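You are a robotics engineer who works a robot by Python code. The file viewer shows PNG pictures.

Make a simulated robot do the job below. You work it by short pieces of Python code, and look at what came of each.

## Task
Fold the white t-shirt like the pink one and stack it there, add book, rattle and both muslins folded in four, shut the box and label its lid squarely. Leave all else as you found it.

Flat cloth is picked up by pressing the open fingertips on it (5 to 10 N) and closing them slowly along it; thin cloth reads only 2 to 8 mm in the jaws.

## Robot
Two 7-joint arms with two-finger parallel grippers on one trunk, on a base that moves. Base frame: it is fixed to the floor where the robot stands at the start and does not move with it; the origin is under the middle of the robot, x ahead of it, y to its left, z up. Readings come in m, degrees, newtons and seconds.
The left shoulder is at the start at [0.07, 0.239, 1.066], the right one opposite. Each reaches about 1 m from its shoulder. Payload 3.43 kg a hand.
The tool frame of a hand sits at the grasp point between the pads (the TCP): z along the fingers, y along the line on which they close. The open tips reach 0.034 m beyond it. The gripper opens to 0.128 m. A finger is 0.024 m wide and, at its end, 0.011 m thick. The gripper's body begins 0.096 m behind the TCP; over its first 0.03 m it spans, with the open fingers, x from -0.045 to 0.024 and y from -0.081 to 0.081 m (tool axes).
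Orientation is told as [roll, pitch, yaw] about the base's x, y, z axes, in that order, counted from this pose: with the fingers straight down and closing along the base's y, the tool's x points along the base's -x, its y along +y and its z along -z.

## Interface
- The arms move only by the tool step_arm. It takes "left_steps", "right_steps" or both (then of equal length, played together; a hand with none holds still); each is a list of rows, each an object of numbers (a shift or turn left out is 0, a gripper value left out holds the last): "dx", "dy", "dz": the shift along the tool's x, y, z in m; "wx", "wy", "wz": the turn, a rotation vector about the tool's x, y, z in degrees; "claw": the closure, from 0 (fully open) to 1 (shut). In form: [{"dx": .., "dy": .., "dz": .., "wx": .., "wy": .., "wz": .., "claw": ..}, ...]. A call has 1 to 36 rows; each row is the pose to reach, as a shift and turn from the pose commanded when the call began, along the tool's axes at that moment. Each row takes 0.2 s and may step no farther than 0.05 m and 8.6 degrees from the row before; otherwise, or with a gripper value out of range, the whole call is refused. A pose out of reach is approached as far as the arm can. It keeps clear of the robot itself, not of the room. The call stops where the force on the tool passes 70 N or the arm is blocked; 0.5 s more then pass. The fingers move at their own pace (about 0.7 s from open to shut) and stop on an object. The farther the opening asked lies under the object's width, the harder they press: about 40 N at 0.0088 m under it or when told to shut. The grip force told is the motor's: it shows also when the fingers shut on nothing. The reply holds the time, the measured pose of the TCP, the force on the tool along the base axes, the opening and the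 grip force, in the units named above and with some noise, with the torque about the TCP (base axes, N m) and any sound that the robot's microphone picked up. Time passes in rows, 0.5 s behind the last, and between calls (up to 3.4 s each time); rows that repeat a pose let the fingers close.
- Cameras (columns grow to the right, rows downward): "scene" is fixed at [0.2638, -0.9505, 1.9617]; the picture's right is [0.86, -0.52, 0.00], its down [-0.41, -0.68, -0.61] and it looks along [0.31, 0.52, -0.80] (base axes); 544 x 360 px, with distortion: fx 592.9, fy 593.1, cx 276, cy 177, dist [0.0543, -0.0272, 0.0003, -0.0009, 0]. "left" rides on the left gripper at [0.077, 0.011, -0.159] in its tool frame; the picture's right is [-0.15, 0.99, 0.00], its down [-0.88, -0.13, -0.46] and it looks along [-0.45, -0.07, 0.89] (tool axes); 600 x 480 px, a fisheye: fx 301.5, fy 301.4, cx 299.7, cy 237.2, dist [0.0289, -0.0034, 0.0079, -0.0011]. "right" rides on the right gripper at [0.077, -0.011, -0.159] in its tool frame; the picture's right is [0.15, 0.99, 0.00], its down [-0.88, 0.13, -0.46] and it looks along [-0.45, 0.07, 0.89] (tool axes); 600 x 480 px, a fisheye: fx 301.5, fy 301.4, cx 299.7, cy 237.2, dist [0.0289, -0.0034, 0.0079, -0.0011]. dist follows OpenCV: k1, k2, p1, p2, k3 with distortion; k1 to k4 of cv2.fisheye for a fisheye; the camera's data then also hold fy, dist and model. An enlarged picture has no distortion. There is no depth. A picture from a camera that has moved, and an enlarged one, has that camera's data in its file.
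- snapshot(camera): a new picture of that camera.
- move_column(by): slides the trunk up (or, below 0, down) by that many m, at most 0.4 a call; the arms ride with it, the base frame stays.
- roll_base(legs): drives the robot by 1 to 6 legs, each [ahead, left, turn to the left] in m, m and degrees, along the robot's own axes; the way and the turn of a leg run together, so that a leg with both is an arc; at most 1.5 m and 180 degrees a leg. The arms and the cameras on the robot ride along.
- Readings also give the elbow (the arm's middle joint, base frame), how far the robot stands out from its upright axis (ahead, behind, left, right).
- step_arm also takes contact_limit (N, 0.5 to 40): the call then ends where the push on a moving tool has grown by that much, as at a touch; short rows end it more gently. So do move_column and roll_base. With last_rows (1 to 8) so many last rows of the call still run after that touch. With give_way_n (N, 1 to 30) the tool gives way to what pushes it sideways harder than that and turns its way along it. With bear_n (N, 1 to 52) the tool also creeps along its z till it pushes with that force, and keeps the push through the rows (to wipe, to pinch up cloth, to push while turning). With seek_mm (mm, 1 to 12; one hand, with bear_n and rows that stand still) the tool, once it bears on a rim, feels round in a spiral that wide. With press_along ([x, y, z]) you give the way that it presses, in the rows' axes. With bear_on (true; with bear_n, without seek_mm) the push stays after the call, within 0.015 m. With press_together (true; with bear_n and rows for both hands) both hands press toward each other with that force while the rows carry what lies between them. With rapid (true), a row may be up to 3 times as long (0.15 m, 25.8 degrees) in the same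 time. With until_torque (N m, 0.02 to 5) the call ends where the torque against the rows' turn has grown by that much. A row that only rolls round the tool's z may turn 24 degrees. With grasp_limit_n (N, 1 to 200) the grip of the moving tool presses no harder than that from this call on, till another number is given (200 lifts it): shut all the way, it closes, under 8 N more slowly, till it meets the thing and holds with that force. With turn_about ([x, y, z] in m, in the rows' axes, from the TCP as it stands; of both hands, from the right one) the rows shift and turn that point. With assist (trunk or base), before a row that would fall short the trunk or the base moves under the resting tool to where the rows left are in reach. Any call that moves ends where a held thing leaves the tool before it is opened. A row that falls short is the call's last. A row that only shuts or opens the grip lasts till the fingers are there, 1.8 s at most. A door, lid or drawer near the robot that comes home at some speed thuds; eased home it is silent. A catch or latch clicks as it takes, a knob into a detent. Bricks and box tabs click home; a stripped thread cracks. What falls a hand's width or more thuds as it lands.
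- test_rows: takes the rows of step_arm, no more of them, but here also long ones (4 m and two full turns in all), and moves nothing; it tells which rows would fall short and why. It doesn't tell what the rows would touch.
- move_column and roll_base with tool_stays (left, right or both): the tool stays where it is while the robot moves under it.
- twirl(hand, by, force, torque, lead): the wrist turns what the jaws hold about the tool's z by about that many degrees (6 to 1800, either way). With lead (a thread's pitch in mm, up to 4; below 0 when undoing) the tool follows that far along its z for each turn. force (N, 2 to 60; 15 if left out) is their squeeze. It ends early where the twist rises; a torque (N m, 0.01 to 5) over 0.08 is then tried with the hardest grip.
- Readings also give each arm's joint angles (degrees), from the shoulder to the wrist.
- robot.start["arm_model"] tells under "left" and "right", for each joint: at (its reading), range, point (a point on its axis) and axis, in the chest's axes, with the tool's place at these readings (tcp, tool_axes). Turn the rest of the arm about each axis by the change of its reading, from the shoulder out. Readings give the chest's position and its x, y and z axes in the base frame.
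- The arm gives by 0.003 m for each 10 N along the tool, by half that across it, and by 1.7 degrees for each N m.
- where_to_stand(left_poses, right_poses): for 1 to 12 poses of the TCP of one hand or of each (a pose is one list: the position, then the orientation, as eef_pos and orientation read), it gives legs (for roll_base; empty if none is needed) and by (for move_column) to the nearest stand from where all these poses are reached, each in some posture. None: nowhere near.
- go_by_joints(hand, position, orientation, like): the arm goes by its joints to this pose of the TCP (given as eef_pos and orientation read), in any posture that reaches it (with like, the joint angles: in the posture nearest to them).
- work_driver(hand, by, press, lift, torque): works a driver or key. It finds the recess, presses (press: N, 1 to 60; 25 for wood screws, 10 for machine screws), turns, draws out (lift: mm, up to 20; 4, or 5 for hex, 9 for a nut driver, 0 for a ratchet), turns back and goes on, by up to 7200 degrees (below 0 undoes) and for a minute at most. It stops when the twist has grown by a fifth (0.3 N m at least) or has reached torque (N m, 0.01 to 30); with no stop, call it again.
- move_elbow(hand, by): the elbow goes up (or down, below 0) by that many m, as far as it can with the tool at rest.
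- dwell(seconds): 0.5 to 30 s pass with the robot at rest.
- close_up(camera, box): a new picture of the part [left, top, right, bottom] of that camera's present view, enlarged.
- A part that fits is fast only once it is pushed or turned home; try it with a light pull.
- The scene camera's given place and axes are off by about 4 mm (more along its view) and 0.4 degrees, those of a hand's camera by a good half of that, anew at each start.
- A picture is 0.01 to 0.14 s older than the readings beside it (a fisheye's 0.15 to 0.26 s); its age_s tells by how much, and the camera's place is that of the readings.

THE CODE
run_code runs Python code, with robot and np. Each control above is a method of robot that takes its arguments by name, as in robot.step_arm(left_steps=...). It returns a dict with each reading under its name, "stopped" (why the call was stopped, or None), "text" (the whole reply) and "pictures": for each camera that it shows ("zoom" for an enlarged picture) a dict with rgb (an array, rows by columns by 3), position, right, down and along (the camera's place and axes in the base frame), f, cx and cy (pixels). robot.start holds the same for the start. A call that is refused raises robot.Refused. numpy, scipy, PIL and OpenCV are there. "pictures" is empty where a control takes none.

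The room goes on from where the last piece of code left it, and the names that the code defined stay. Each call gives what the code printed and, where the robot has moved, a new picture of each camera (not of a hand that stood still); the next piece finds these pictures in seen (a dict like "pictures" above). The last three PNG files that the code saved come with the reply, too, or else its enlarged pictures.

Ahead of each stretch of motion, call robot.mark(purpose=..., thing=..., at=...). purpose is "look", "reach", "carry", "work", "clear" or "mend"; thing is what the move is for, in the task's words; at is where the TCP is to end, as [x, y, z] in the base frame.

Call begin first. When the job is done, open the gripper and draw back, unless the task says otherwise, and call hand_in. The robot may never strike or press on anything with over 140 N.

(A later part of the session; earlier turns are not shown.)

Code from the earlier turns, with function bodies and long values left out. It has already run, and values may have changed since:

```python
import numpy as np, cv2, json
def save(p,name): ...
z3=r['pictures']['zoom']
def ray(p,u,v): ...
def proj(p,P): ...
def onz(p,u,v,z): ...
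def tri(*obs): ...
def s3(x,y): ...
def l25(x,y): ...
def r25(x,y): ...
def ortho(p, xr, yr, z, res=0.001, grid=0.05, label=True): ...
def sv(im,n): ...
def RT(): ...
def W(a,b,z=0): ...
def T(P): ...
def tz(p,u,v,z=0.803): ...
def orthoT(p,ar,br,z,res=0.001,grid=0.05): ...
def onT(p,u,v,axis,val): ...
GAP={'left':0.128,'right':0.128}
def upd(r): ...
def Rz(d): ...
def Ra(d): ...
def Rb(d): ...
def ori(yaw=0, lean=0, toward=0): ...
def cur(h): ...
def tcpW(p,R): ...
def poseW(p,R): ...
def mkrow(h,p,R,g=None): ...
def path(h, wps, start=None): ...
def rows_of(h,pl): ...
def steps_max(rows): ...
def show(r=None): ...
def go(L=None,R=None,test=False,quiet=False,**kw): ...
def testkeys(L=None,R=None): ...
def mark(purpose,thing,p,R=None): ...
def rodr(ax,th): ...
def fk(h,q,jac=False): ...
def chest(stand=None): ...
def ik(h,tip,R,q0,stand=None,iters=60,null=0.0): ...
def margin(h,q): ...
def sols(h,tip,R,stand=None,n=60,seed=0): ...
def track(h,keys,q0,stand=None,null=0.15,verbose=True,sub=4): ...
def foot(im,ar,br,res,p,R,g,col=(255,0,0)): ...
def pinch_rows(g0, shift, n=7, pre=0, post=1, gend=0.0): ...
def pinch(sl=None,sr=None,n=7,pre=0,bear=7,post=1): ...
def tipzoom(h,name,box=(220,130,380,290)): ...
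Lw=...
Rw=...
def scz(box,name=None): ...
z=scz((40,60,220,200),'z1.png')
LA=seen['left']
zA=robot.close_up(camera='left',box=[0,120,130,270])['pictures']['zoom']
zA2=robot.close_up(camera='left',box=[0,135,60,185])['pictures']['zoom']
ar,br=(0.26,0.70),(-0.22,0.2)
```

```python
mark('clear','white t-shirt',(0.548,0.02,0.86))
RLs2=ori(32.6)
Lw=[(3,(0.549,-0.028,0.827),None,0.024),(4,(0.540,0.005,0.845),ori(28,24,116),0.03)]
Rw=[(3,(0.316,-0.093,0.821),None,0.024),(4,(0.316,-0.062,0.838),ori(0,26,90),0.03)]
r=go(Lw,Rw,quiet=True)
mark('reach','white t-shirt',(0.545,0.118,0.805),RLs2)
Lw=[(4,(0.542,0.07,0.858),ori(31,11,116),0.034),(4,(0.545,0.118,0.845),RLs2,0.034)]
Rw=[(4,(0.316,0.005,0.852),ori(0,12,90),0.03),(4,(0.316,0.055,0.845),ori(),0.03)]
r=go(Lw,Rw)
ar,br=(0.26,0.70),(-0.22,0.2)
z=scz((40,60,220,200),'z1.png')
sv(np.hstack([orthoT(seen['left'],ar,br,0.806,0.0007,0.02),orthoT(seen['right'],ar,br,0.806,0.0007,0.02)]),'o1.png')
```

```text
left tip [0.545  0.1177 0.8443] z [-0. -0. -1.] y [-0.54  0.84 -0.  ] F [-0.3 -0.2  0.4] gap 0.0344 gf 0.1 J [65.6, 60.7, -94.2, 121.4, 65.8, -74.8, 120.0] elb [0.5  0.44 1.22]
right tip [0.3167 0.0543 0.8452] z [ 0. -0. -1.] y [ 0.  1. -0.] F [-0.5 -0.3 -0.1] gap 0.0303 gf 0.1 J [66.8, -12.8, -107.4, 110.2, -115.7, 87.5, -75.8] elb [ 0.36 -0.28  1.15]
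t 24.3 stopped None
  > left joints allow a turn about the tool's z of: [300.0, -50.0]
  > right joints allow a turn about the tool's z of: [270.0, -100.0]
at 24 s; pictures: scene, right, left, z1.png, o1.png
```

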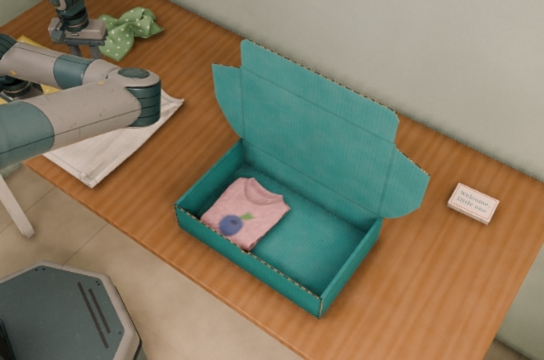

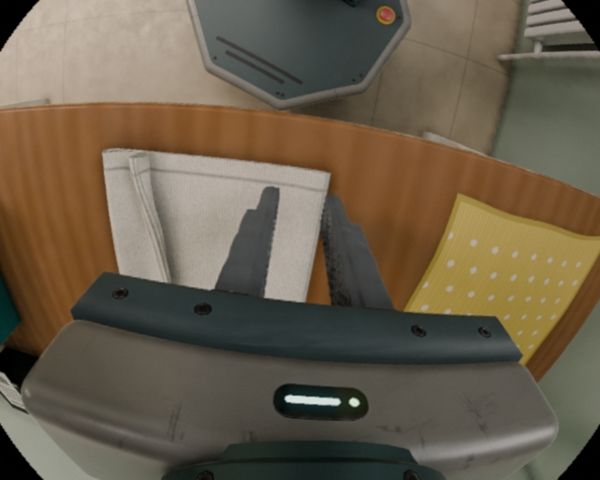

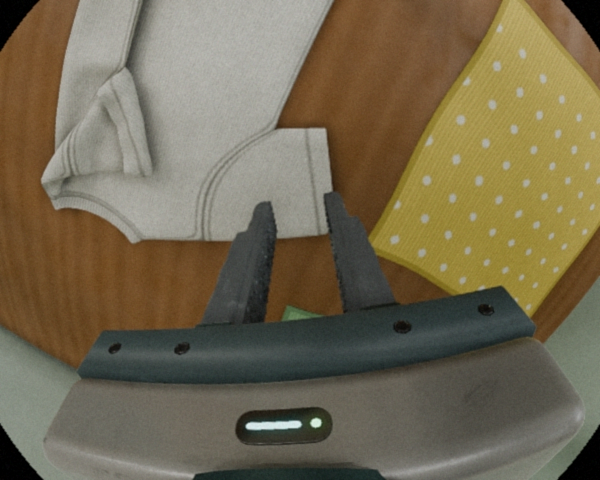

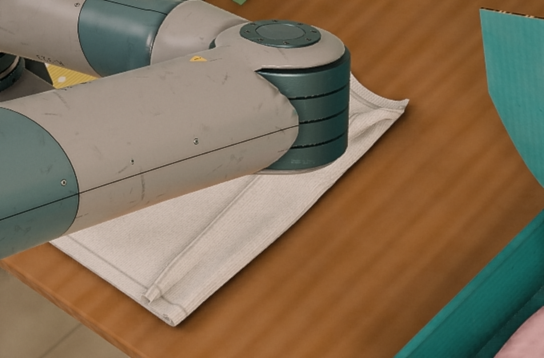

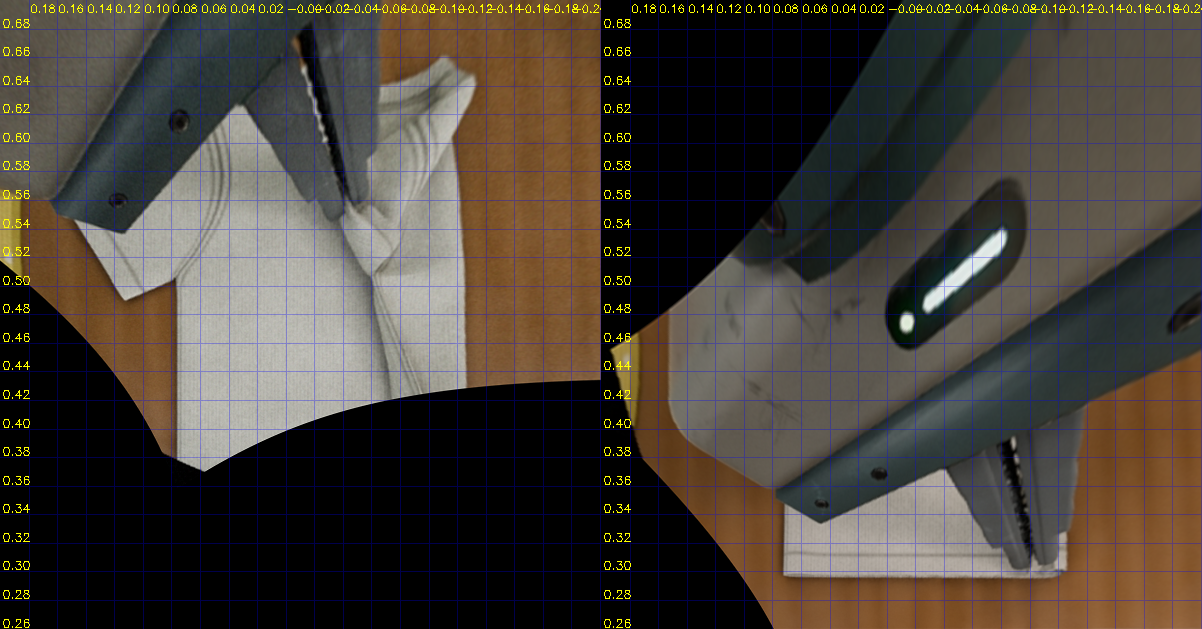

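```python
def snap(c): return robot.snapshot(camera=c)['pictures'][c]
def omap(p,ar,br,z,res=0.0006,feet=()):
    q=dict(p)
    for k in ('position','right','down','along'): q[k]=T(p[k])
    im=ortho(q,ar,br,z,res,None); ov=im.copy()
    for x in np.arange(np.ceil(ar[0]/.01),ar[1]/.01):
        if x%5==0: rr=int(round((ar[1]-x*.01)/res)); cv2.line(ov,(0,rr),(im.shape[1],rr),(0,0,255),1)
    for y in np.arange(np.ceil(br[0]/.01),br[1]/.01):
        if y%5==0: c=int(round((br[1]-y*.01)/res)); cv2.line(ov,(c,0),(c,im.shape[0]),(0,0,255),1)
    im=cv2.addWeighted(ov,0.3,im,0.7,0)
    for x in np.arange(np.ceil(ar[0]/.05),ar[1]/.05): cv2.putText(im,'%.2f'%(x*.05),(2,int(round((ar[1]-x*.05)/res))-2),0,0.4,(255,255,0),1)
    for y in np.arange(np.ceil(br[0]/.05),br[1]/.05): cv2.putText(im,'%.2f'%(y*.05),(int(round((br[1]-y*.05)/res))+1,12),0,0.4,(255,255,0),1)
    for f in feet: foot(im,ar,br,res,*f)
    return im
ar,br=(0.26,0.70),(-0.2,0.25)
sv(np.hstack([omap(seen['left'],ar,br,0.806,0.0005,[((0.545,0.118,0.8),RLs2,0.034)]),omap(seen['right'],ar,br,0.806,0.0005,[((0.316,0.055,0.8),ori(),0.03)])]),'o1.png')
z1_=robot.close_up(camera='left',box=[30,50,190,230])['pictures']['zoom']; z2_=robot.close_up(camera='right',box=[80,130,220,290])['pictures']['zoom']
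sv(np.hstack([z1_['rgb'],z2_['rgb']]),'z1.png')
```

```text
at 24 s; pictures: o1.png, z1.png
```

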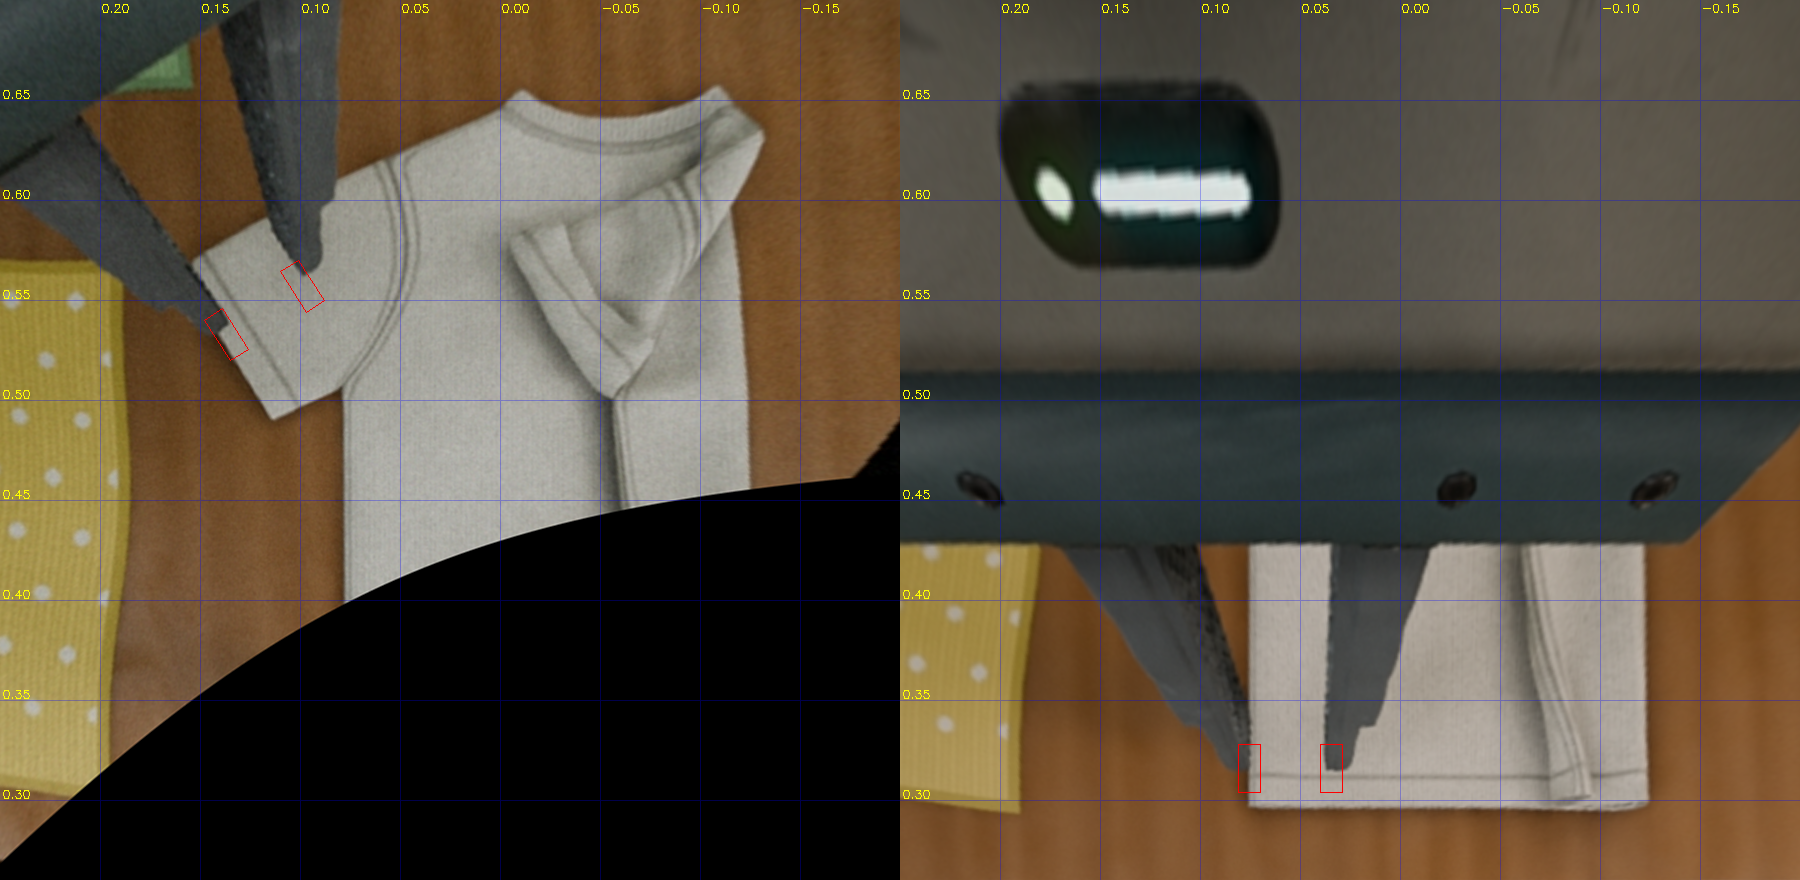

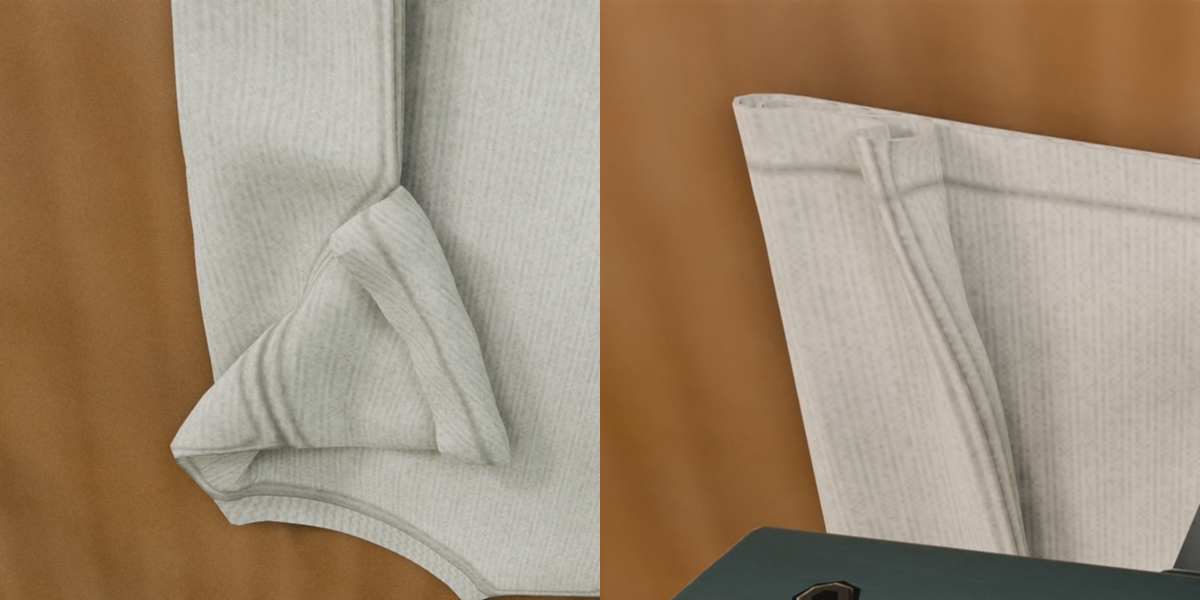

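```python
RLs2=ori(31)
r=go([(5,(0.5526,0.1336,0.808),RLs2,0.024)],[(5,(0.314,0.0607,0.808),ori(),0.024)],quiet=True)
mark('work','white t-shirt',(0.555,-0.065,0.832))
r=pinch(-1,-1,n=6,pre=4)
zl=tipzoom('left',None); zr=tipzoom('right',None); sv(np.hstack([zl['rgb'],zr['rgb']]),'z1.png')
```

```text
left tip [0.5576 0.1262 0.8028] z [ 0.  0. -1.] y [-0.51  0.86  0.  ] F [-1.   1.4  6.6] gap 0.0019 gf 7.7 J [61.9, 59.5, -94.8, 115.7, 63.0, -71.0, 115.4] elb [0.49 0.43 1.2 ]
right tip [0.3135 0.053  0.8027] z [ 0.    0.01 -1.  ] y [0.   1.   0.01] F [0.3 2.8 7.1] gap 0.0004 gf 0.8 J [63.9, -12.0, -111.3, 107.0, -119.3, 83.6, -77.6] elb [ 0.35 -0.28  1.12]
t 33.1 stopped None
  > left joints allow a turn about the tool's z of: [300.0, -60.0]
  > right joints allow a turn about the tool's z of: [280.0, -100.0]
at 33 s; pictures: scene, right, left, z1.png
```

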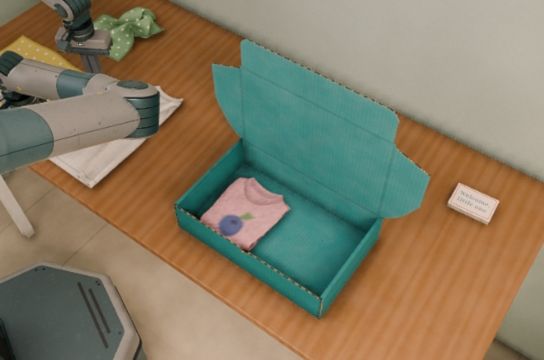

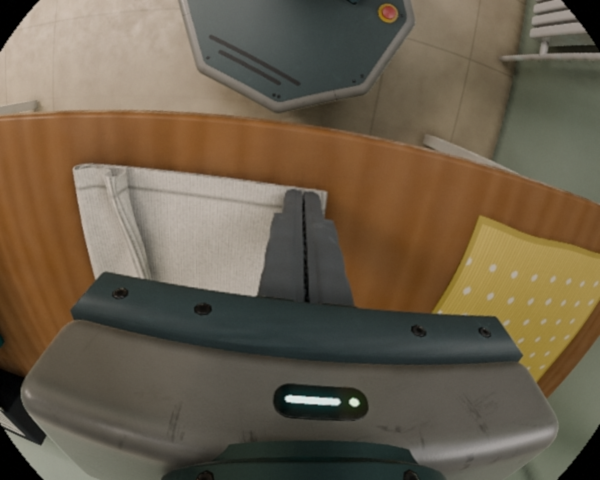

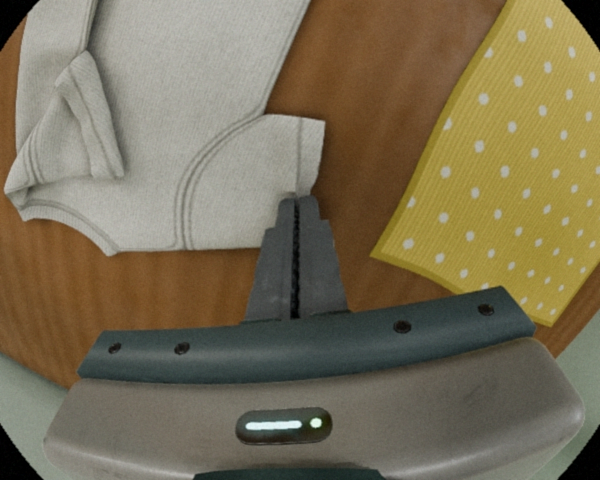

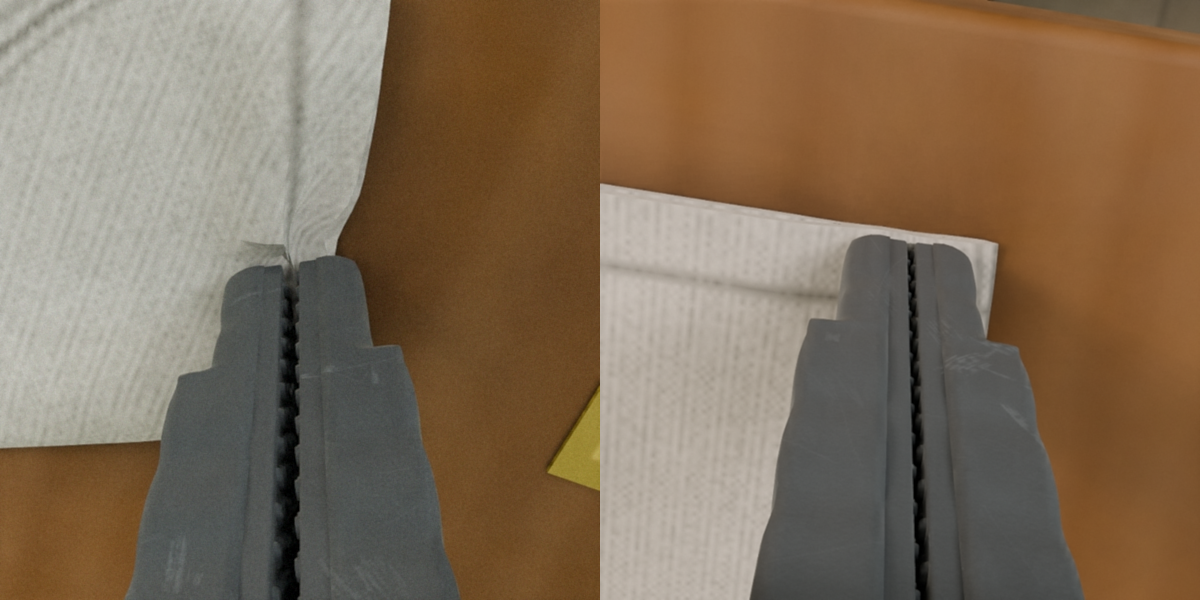

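```python
print(r['text'])
s=robot.snapshot(camera='left'); print(s['text'])
```

```text
time_s: 33.1
left_eef_pos: [0.4639, 0.3339, 0.8368]
left_orientation: [0.0, -0.2, 53.9]
left_force: [-1.5, 0.9, 6.6]
left_mean force: [-1.98, 0.92, 7.32]
left_torque: [-0.05, -0.07, -0.01]
left_finger_gap: 0.0019
left_gripper_force: 7.7
left_joint angles: [61.9, 59.5, -94.8, 115.7, 63.0, -71.0, 115.4]
left_elbow: [0.285, 0.592, 1.199]
right_eef_pos: [0.268, 0.1711, 0.8367]
right_orientation: [0.4, 0.0, 23.0]
right_force: [-0.8, 2.7, 7.1]
right_mean force: [-0.55, 2.63, 6.84]
right_torque: [-0.14, -0.05, -0.01]
right_finger_gap: 0.0004
right_gripper_force: 0.8
right_joint angles: [63.9, -12.0, -111.3, 107.0, -119.3, 83.6, -77.6]
right_elbow: [0.435, -0.121, 1.125]
left joints allow a turn about the tool's z of: [300.0, -60.0]
right joints allow a turn about the tool's z of: [280.0, -100.0]
trunk travel left (down, up): [-0.797, 0.143]
robot x, y, heading: [0.0039, -0.0022, -0.2]
stands out: [0.53, 0.3, 0.67, 0.31]
chest position: [0.0032, 0.0026, 1.3171]
chest axes: [[1.0, 0.0001, -0.0024], [-0.0001, 1.0, -0.002], [0.0024, 0.002, 1.0]]
taken
at 33 s; pictures: none, as the robot has not moved
```

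```python
def pinch_rows(g0,shift,n=7,pre=0,post=1):
    rows=[{'dx':0.0} for _ in range(pre)]
    for k in range(1,n+1):
        g=g0+(0.005-g0)*k/(n-1) if k<n else 0.0
        rows.append({'dy':round(float(shift*min(g0-g,g0-0.005)/2),5),'claw':round(float(1-g/0.128),5)})
    rows+= [{'dy':rows[-1]['dy'],'claw':1.0} for _ in range(post)]
    return rows
def press(hs,n=5,bear=7,quiet=True):
    r=upd(robot.step_arm(**{h+'_steps':[{'dx':0.0}]*n for h in hs},bear_n=bear))
    if not quiet: show(r)
    return r
mark('mend','white t-shirt',(0.314,0.0555,0.803))
r=go(None,[(2,(0.314,0.054,0.812),ori(),0.0),(3,(0.314,0.0555,0.811),ori(),0.03),(1,(0.314,0.0555,0.807),ori(),0.03)],quiet=True)
r=press(['right'],quiet=False)
rr=pinch_rows(0.03,-1,7)
r=upd(robot.step_arm(left_steps=[{'dx':0.0,'claw':1.0}]*len(rr),right_steps=rr,bear_n=7)); GAP['right']=0; show(r)
zl=tipzoom('left',None); zr=tipzoom('right',None); sv(np.hstack([zl['rgb'],zr['rgb']]),'z1.png')
```

```text
left tip [0.5577 0.1262 0.8028] z [ 0.  0. -1.] y [-0.51  0.86  0.  ] F [-1.6  1.1  6.4] gap 0.0019 gf 7.2 J [61.9, 59.5, -94.8, 115.6, 63.1, -70.9, 115.2] elb [0.49 0.43 1.2 ]
right tip [0.3141 0.0545 0.8026] z [-0.01 -0.01 -1.  ] y [-0.    1.   -0.01] F [-0.9 -0.7  7.3] gap 0.03 gf 0.1 J [64.0, -12.8, -111.3, 105.9, -118.4, 84.1, -77.8] elb [ 0.35 -0.28  1.13]
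t 36.2 stopped None
  > right joints allow a turn about the tool's z of: [280.0, -100.0]
left tip [0.5576 0.1262 0.8028] z [ 0.  0. -1.] y [-0.51  0.86  0.  ] F [-1.4  1.9  6.7] gap 0.0019 gf 7.6 J [61.7, 59.5, -94.6, 115.7, 63.0, -71.1, 115.3] elb [0.49 0.43 1.2 ]
right tip [0.3141 0.0425 0.8028] z [-0.01 -0.   -1.  ] y [-0.  1.  0.] F [-1.1  2.6  6.7] gap 0.0052 gf 4.5 J [64.5, -10.9, -111.5, 107.7, -118.8, 83.4, -78.0] elb [ 0.35 -0.29  1.13]
t 42.8 stopped None
  > left joints allow a turn about the tool's z of: [300.0, -60.0]
  > right joints allow a turn about the tool's z of: [280.0, -100.0]
at 43 s; pictures: scene, right, z1.png
```

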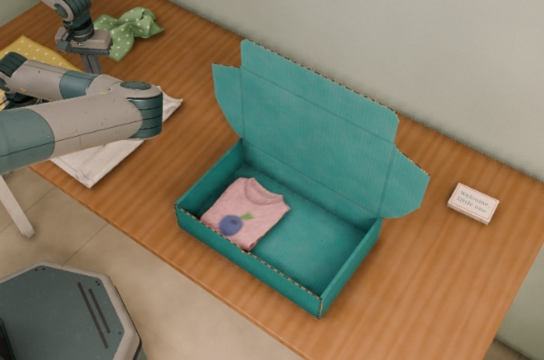

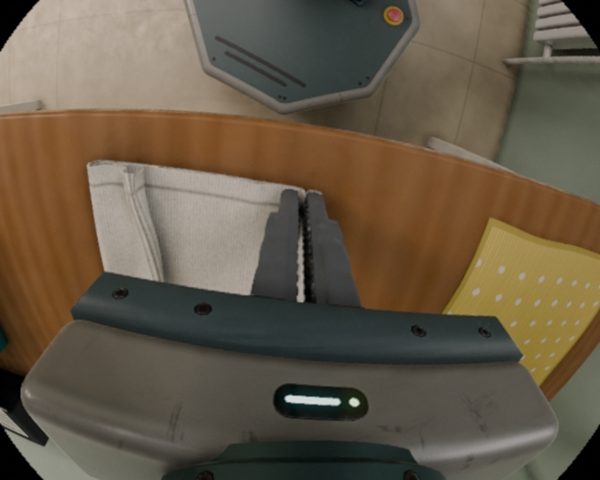

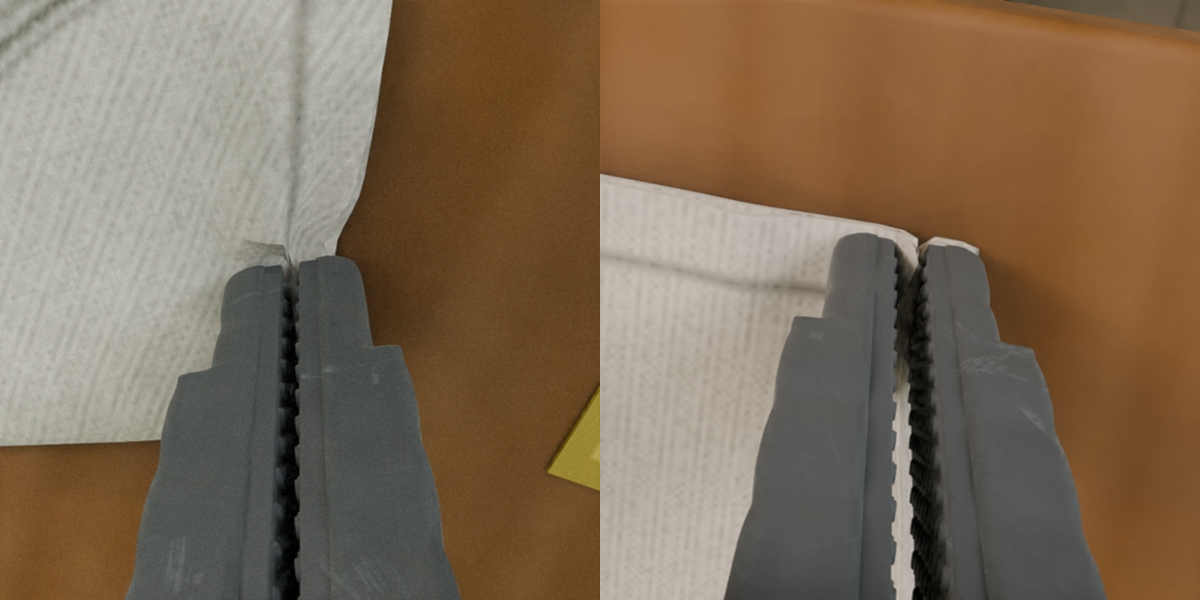

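```python
print(rr); print(r['text'])
r=upd(robot.dwell(seconds=0.5)); show(r)
```

```text
[{'dy': -0.00208, 'claw': 0.79818}, {'dy': -0.00417, 'claw': 0.83073}, {'dy': -0.00625, 'claw': 0.86328}, {'dy': -0.00833, 'claw': 0.89583}, {'dy': -0.01042, 'claw': 0.92839}, {'dy': -0.0125, 'claw': 0.96094}, {'dy': -0.0125, 'claw': 1.0}, {'dy': -0.0125, 'claw': 1.0}]
time_s: 42.8
left_eef_pos: [0.4639, 0.3339, 0.8368]
left_orientation: [0.0, -0.2, 53.9]
left_force: [-2.0, 1.2, 6.7]
left_mean force: [-2.25, 1.12, 7.56]
left_torque: [-0.07, -0.17, -0.01]
left_finger_gap: 0.0019
left_gripper_force: 7.6
left_joint angles: [61.7, 59.5, -94.6, 115.7, 63.0, -71.1, 115.3]
left_elbow: [0.285, 0.592, 1.199]
right_eef_pos: [0.2727, 0.1619, 0.8368]
right_orientation: [0.0, 0.3, 23.2]
right_force: [-2.0, 2.0, 6.7]
right_mean force: [-1.67, 1.97, 6.5]
right_torque: [-0.06, -0.16, -0.01]
right_finger_gap: 0.0052
right_gripper_force: 4.5
right_joint angles: [64.5, -10.9, -111.5, 107.7, -118.8, 83.4, -78.0]
right_elbow: [0.439, -0.128, 1.128]
left joints allow a turn about the tool's z of: [300.0, -60.0]
right joints allow a turn about the tool's z of: [280.0, -100.0]
trunk travel left (down, up): [-0.797, 0.143]
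robot x, y, heading: [0.0039, -0.0022, -0.2]
stands out: [0.53, 0.3, 0.67, 0.31]
chest position: [0.0031, 0.0026, 1.3171]
chest axes: [[1.0, 0.0001, -0.0023], [-0.0001, 1.0, -0.0019], [0.0023, 0.0019, 1.0]]
left tip [0.5578 0.1261 0.8029] z [ 0.  0. -1.] y [-0.51  0.86  0.  ] F [-2.1  1.2  5.9] gap 0.0019 gf 7.0 J [61.7, 59.5, -94.5, 115.6, 63.1, -71.0, 115.2] elb [0.49 0.43 1.2 ]
right tip [0.3142 0.0423 0.8028] z [-0.01 -0.   -1.  ] y [-0.  1.  0.] F [-0.8  2.6  6.5] gap 0.0052 gf 4.1 J [64.5, -10.9, -111.5, 107.7, -118.8, 83.4, -78.0] elb [ 0.35 -0.29  1.13]
t 43.4 stopped None
at 43 s; pictures: scene
```

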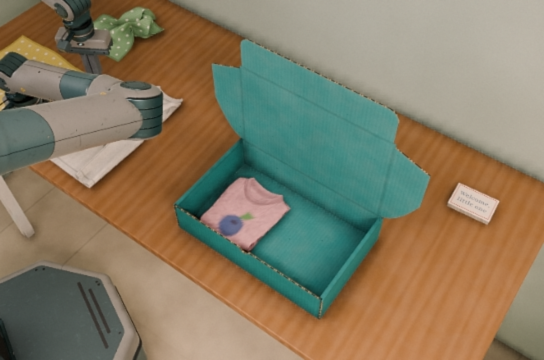

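```python
mark('work','white t-shirt',(0.555,-0.065,0.832))
GAP['left']=GAP['right']=0.0001
Lw=[(4,(0.557,0.105,0.848),ori(21,4,-125),0.0),(4,(0.556,0.032,0.888),ori(2,10,-90),None)]
Rw=[(4,(0.314,0.040,0.813),ori(0,8,-90),0.0),(4,(0.314,0.026,0.823),ori(0,20,-90),None)]
r=go(Lw,Rw)
```

```text
left tip [0.5554 0.0316 0.8862] z [ 0.    0.18 -0.98] y [-0.04  0.98  0.18] F [0.  0.1 0.6] gap 0.0019 gf 6.5 J [74.2, 43.1, -95.8, 114.9, 73.1, -90.3, 99.1] elb [0.56 0.32 1.22]
right tip [0.3137 0.0255 0.8198] z [ 0.    0.34 -0.94] y [0.   0.94 0.34] F [-0.5 -0.6  0.8] gap 0.0033 gf 40.0 J [63.0, 4.9, -107.9, 118.5, -125.6, 67.3, -83.5] elb [ 0.32 -0.4   1.11]
t 45.6 stopped None
  > left joints allow a turn about the tool's z of: [270.0, -80.0]
  > right joints allow a turn about the tool's z of: [310.0, -150.0]
at 46 s; pictures: scene, right, left
```

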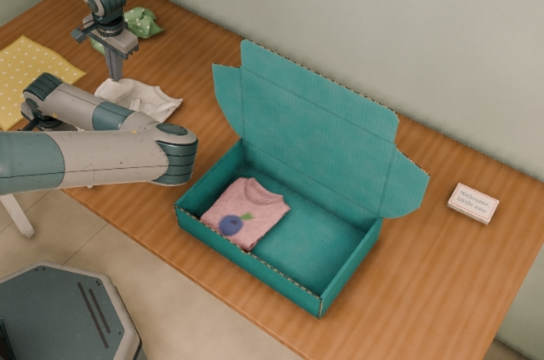

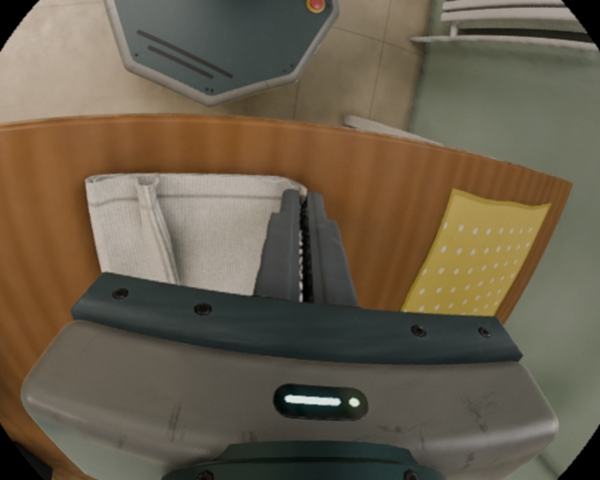

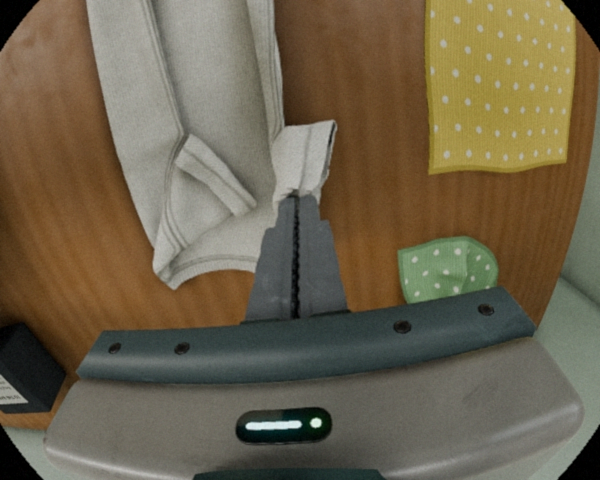

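```python
LB=seen['left']; RB=seen['right']
Lw=[(4,(0.556,-0.037,0.866),ori(-15,20,-103),None),(4,(0.556,-0.064,0.834),ori(-24,30,-114),None)]
Rw=[(4,(0.314,0.010,0.823),ori(0,33,-90),None),(4,(0.314,0.004,0.819),ori(0,46,-90),None)]
r=go(Lw,Rw)
ar,br=(0.26,0.70),(-0.2,0.15)
z=scz((40,60,220,200),'z1.png')
sv(np.hstack([omap(snap('left'),ar,br,0.808,0.0006),omap(snap('right'),ar,br,0.808,0.0006),omap(z,ar,br,0.808,0.0006)]),'o1.png')
```

```text
left tip [ 0.5562 -0.0652  0.8341] z [ 0.21  0.45 -0.87] y [0.35 0.79 0.5 ] F [-0.2  1.   1. ] gap 0.0019 gf 7.4 J [73.3, 17.0, -106.2, 96.0, 67.2, -101.1, 83.6] elb [0.56 0.13 1.19]
right tip [0.3138 0.0038 0.8194] z [ 0.    0.72 -0.69] y [-0.    0.69  0.72] F [ 0.2 -2.   3. ] gap 0.0033 gf 40.0 J [57.6, 23.0, -107.7, 116.9, -118.2, 34.2, -108.0] elb [ 0.23 -0.51  1.09]
t 48.5 stopped None
  > left joints allow a turn about the tool's z of: [260.0, -90.0]
  > right joints allow a turn about the tool's z of: [330.0, -120.0]
at 49 s; pictures: scene, right, left, z1.png, o1.png
```

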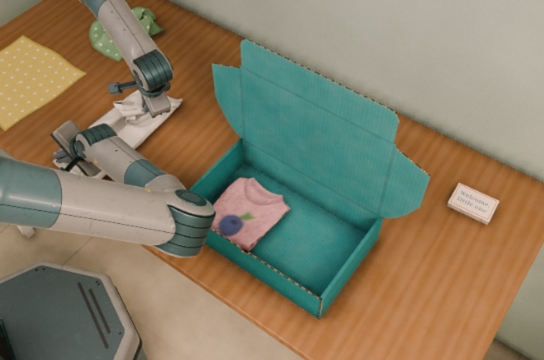

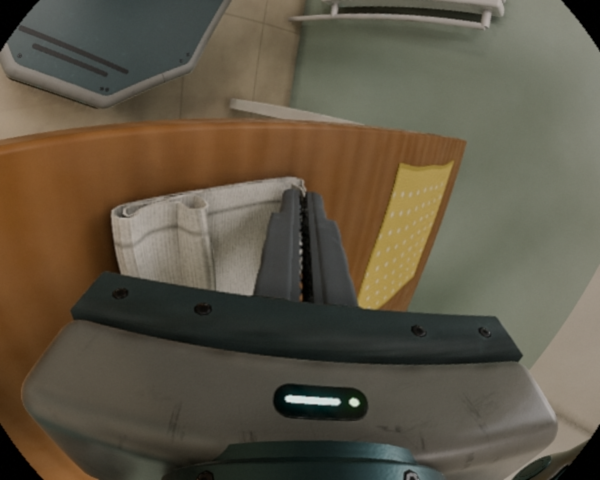

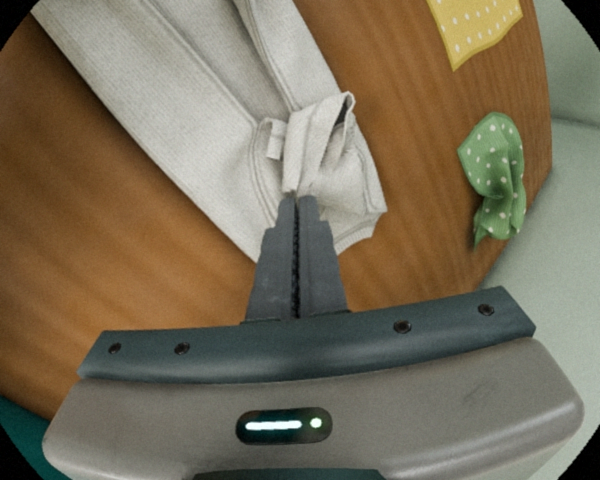

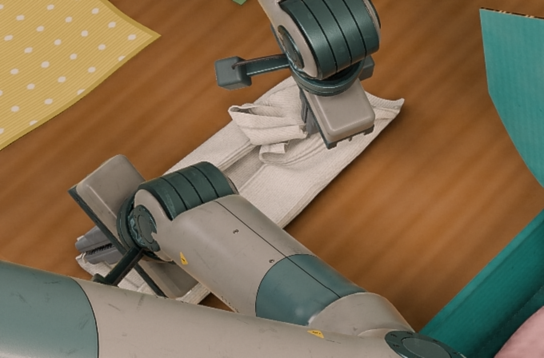

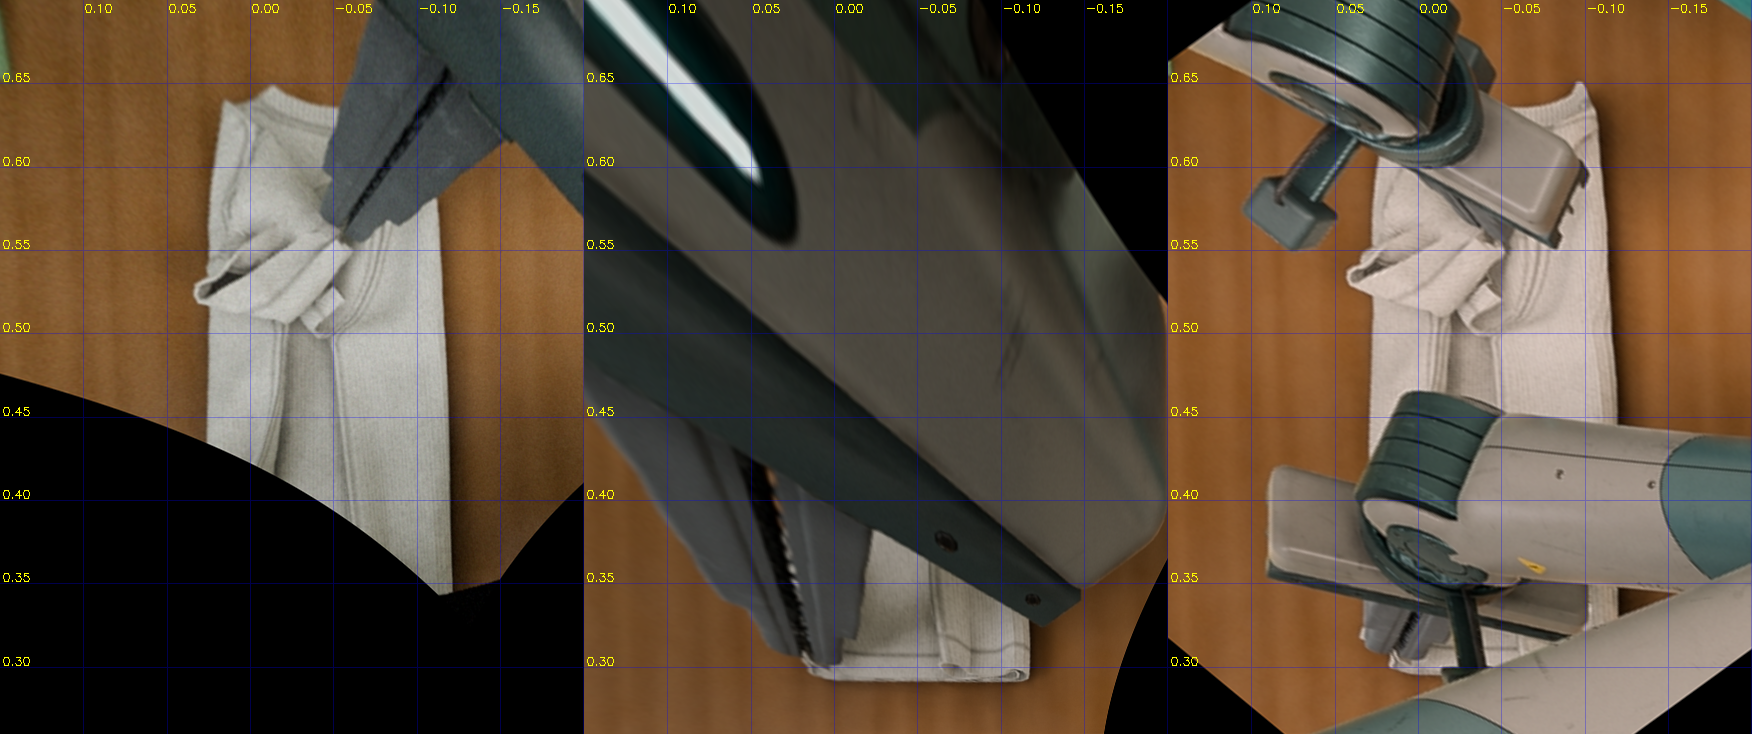

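```python
mark('clear','white t-shirt',(0.50,-0.08,0.88))
Lw=[(3,(0.553,-0.072,0.838),None,0.022),(3,(0.545,-0.095,0.858),ori(-18,24,-114),0.022),(4,(0.52,-0.085,0.89),ori(-5,8,-114),0.0)]
Rw=[(3,(0.314,-0.002,0.826),None,0.020),(3,(0.314,-0.028,0.838),ori(0,36,-90),0.026),(4,(0.314,-0.07,0.87),ori(0,20,-90),0.04)]
r=go(Lw,Rw)
ar,br=(0.26,0.70),(-0.2,0.15)
z=scz((40,60,220,200),'z1.png')
sv(np.hstack([omap(snap('left'),ar,br,0.808,0.0006),omap(snap('right'),ar,br,0.808,0.0006),omap(z,ar,br,0.808,0.0006)]),'o1.png')
```

```text
left tip [ 0.5207 -0.0839  0.8901] z [ 0.06  0.13 -0.99] y [0.08 0.99 0.13] F [-0.5 -0.6  0.6] gap 0.0 gf 31.2 J [73.6, 28.9, -94.2, 112.0, 70.9, -92.3, 102.9] elb [0.57 0.21 1.2 ]
right tip [ 0.3138 -0.0688  0.8702] z [ 0.01  0.34 -0.94] y [0.   0.94 0.34] F [-0.3 -0.3  0.8] gap 0.0403 gf 0.0 J [70.9, 17.7, -106.4, 129.0, -119.5, 65.6, -87.2] elb [ 0.29 -0.49  1.17]
t 51.1 stopped None
  > left joints allow a turn about the tool's z of: [280.0, -80.0]
  > right joints allow a turn about the tool's z of: [290.0, -140.0]
at 51 s; pictures: scene, right, left, z1.png, o1.png
```

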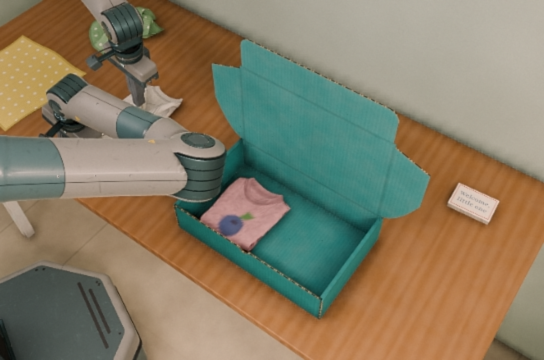

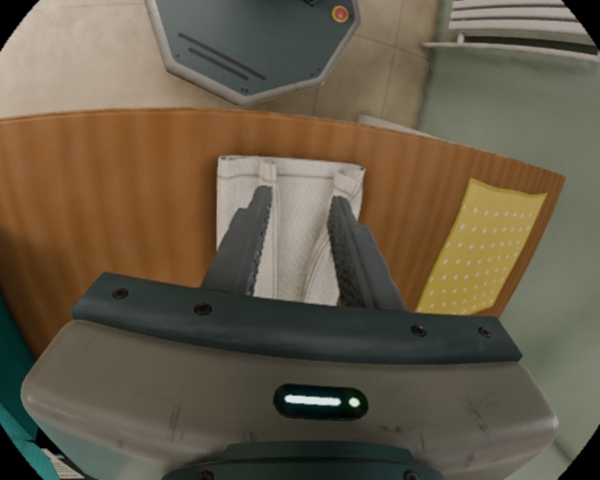

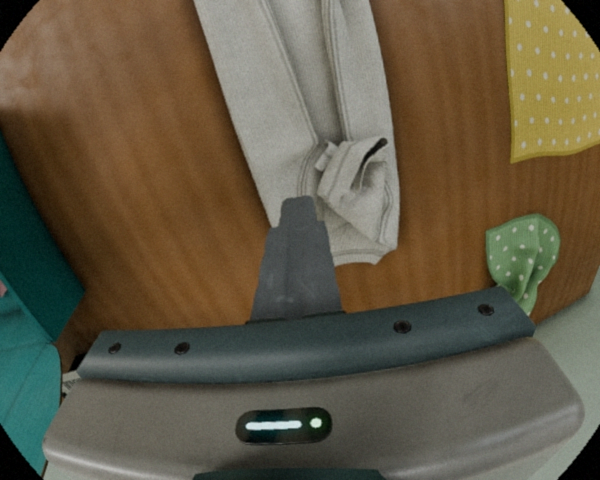

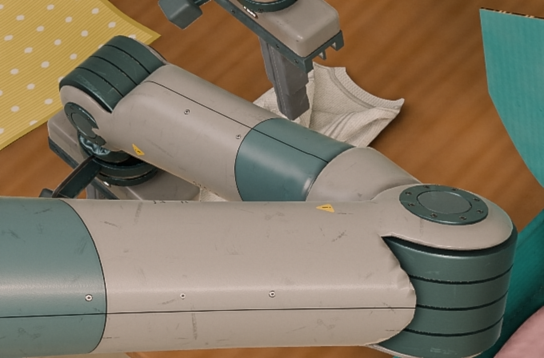

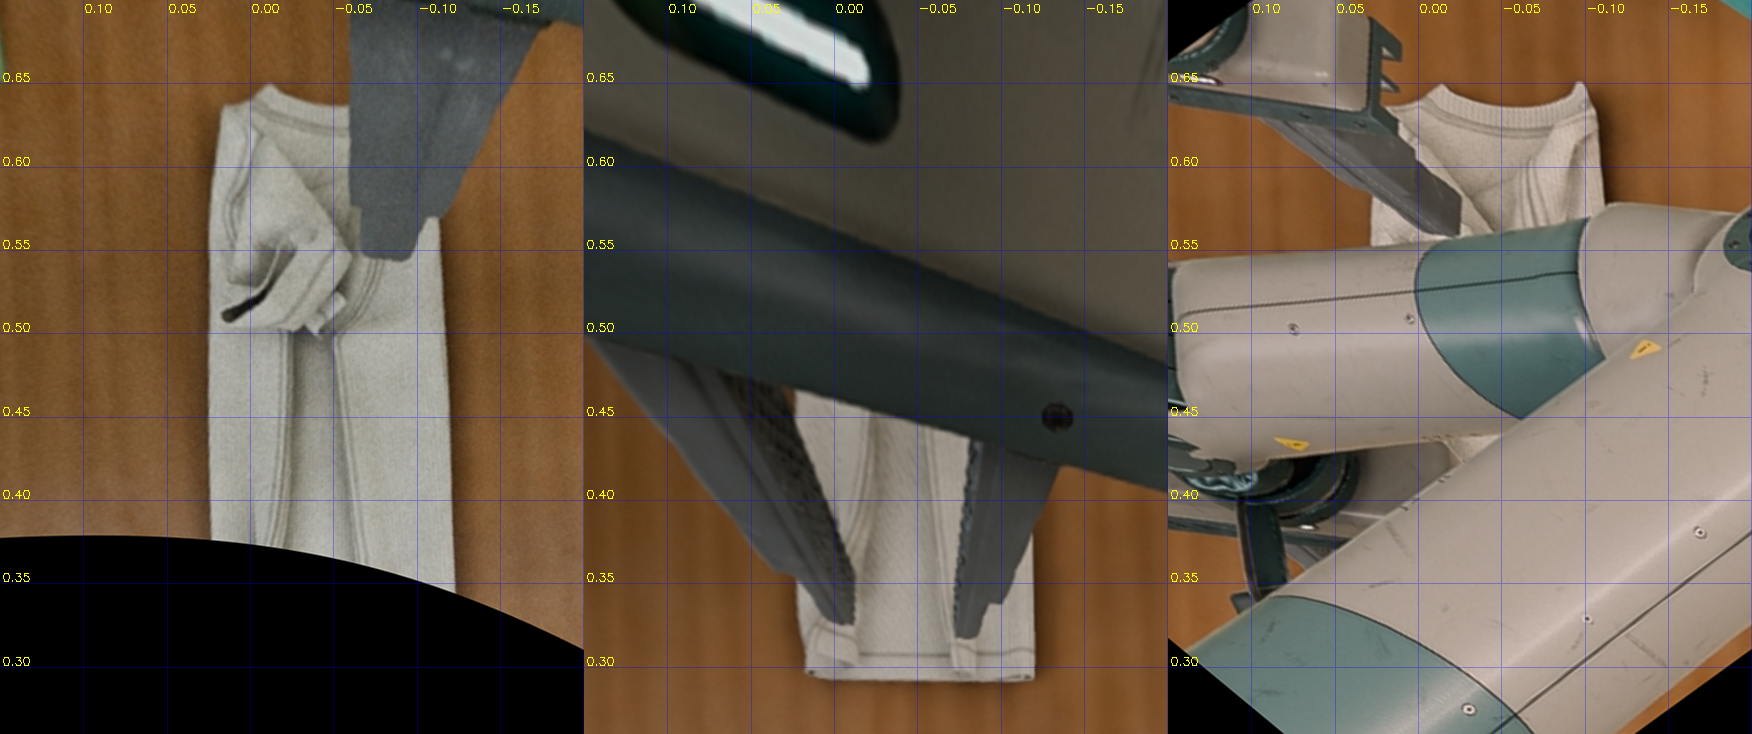

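```python
z1_=robot.close_up(camera='left',box=[280,110,420,270])['pictures']['zoom']; z2_=robot.close_up(camera='right',box=[200,130,390,310])['pictures']['zoom']
sv(np.hstack([z1_['rgb'],z2_['rgb']]),'z1.png')
print(T(tri((z,0,0),(z,1,1))[0]) if False else '')
# cuff corner height before release
zprev=None
```

```text
at 51 s; pictures: z1.png
```

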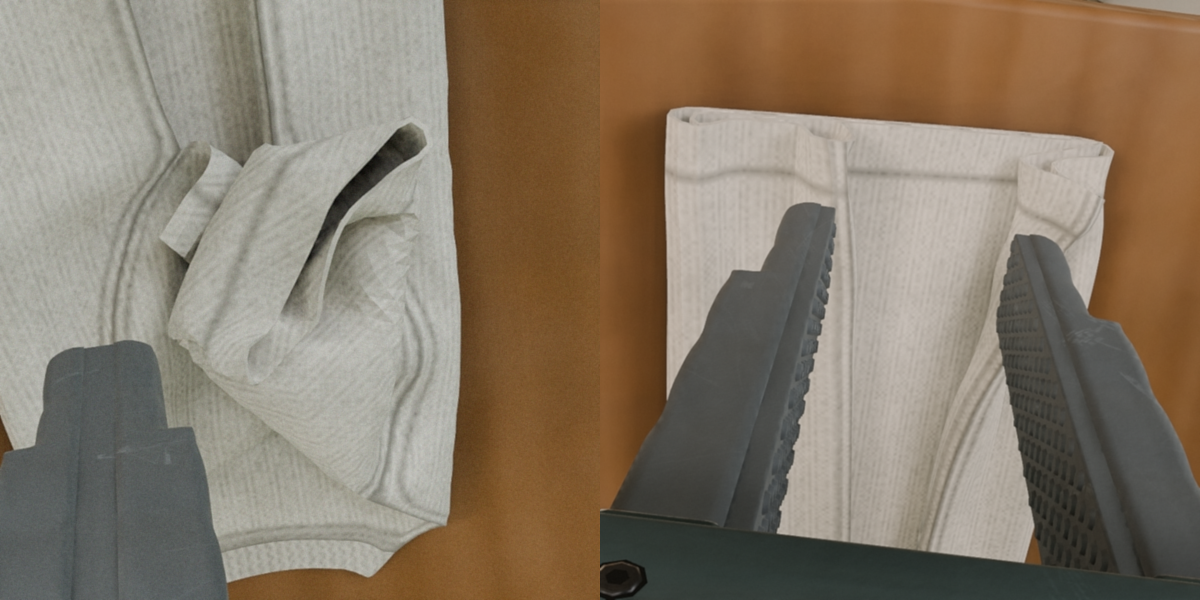

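```python
for zz in (0.815,0.82): print('red',tz(zA2,262,272,zz),'blue',tz(zA2,368,320,zz))
print('disp bottom', tz(zA,490,290,0.80), tz(zA,540,440,0.80))
B1=tz(zA,490,290,0.80);B2=tz(zA,540,440,0.80)
print('disp top',onT(zA,368,234,0,B1[0]),onT(zA,415,499,0,B2[0]),onT(zA,368,234,1,B1[1]),onT(zA,415,499,1,B2[1]))
print('book',[tz(z3,*uv,0.816) for uv in ((192,91),(396,184),(341,290),(133,197))],tz(z3,336,304,0.80))
print('book corner tri',T(tri((z3,192,91),(zA2,222,335))[0]))
sv(np.hstack([omap(LB,(0.25,1.0),(-0.5,0.65),0.802,0.001)]),'o1.png')
```

```text
red [ 0.7612 -0.7337  0.815 ] blue [ 0.7447 -0.64    0.815 ]
red [ 0.7518 -0.7115  0.82  ] blue [ 0.7357 -0.6206  0.82  ]
disp bottom [ 0.6744 -0.3548  0.8   ] [ 0.7809 -0.3426  0.8   ]
disp top [ 0.6744 -0.4419  0.8125] [ 0.7809 -0.3414  0.8735] [ 0.6302 -0.3548  0.845 ] [ 0.782  -0.3426  0.8731]
book [array([ 0.8232, -0.8308,  0.816 ]), array([ 0.8292, -0.9297,  0.816 ]), array([ 0.7602, -0.9332,  0.816 ]), array([ 0.7517, -0.8353,  0.816 ])] [ 0.7643 -0.9338  0.8   ]
book corner tri [ 0.82706579 -0.82993625  0.8155    ]
at 51 s; pictures: o1.png
```

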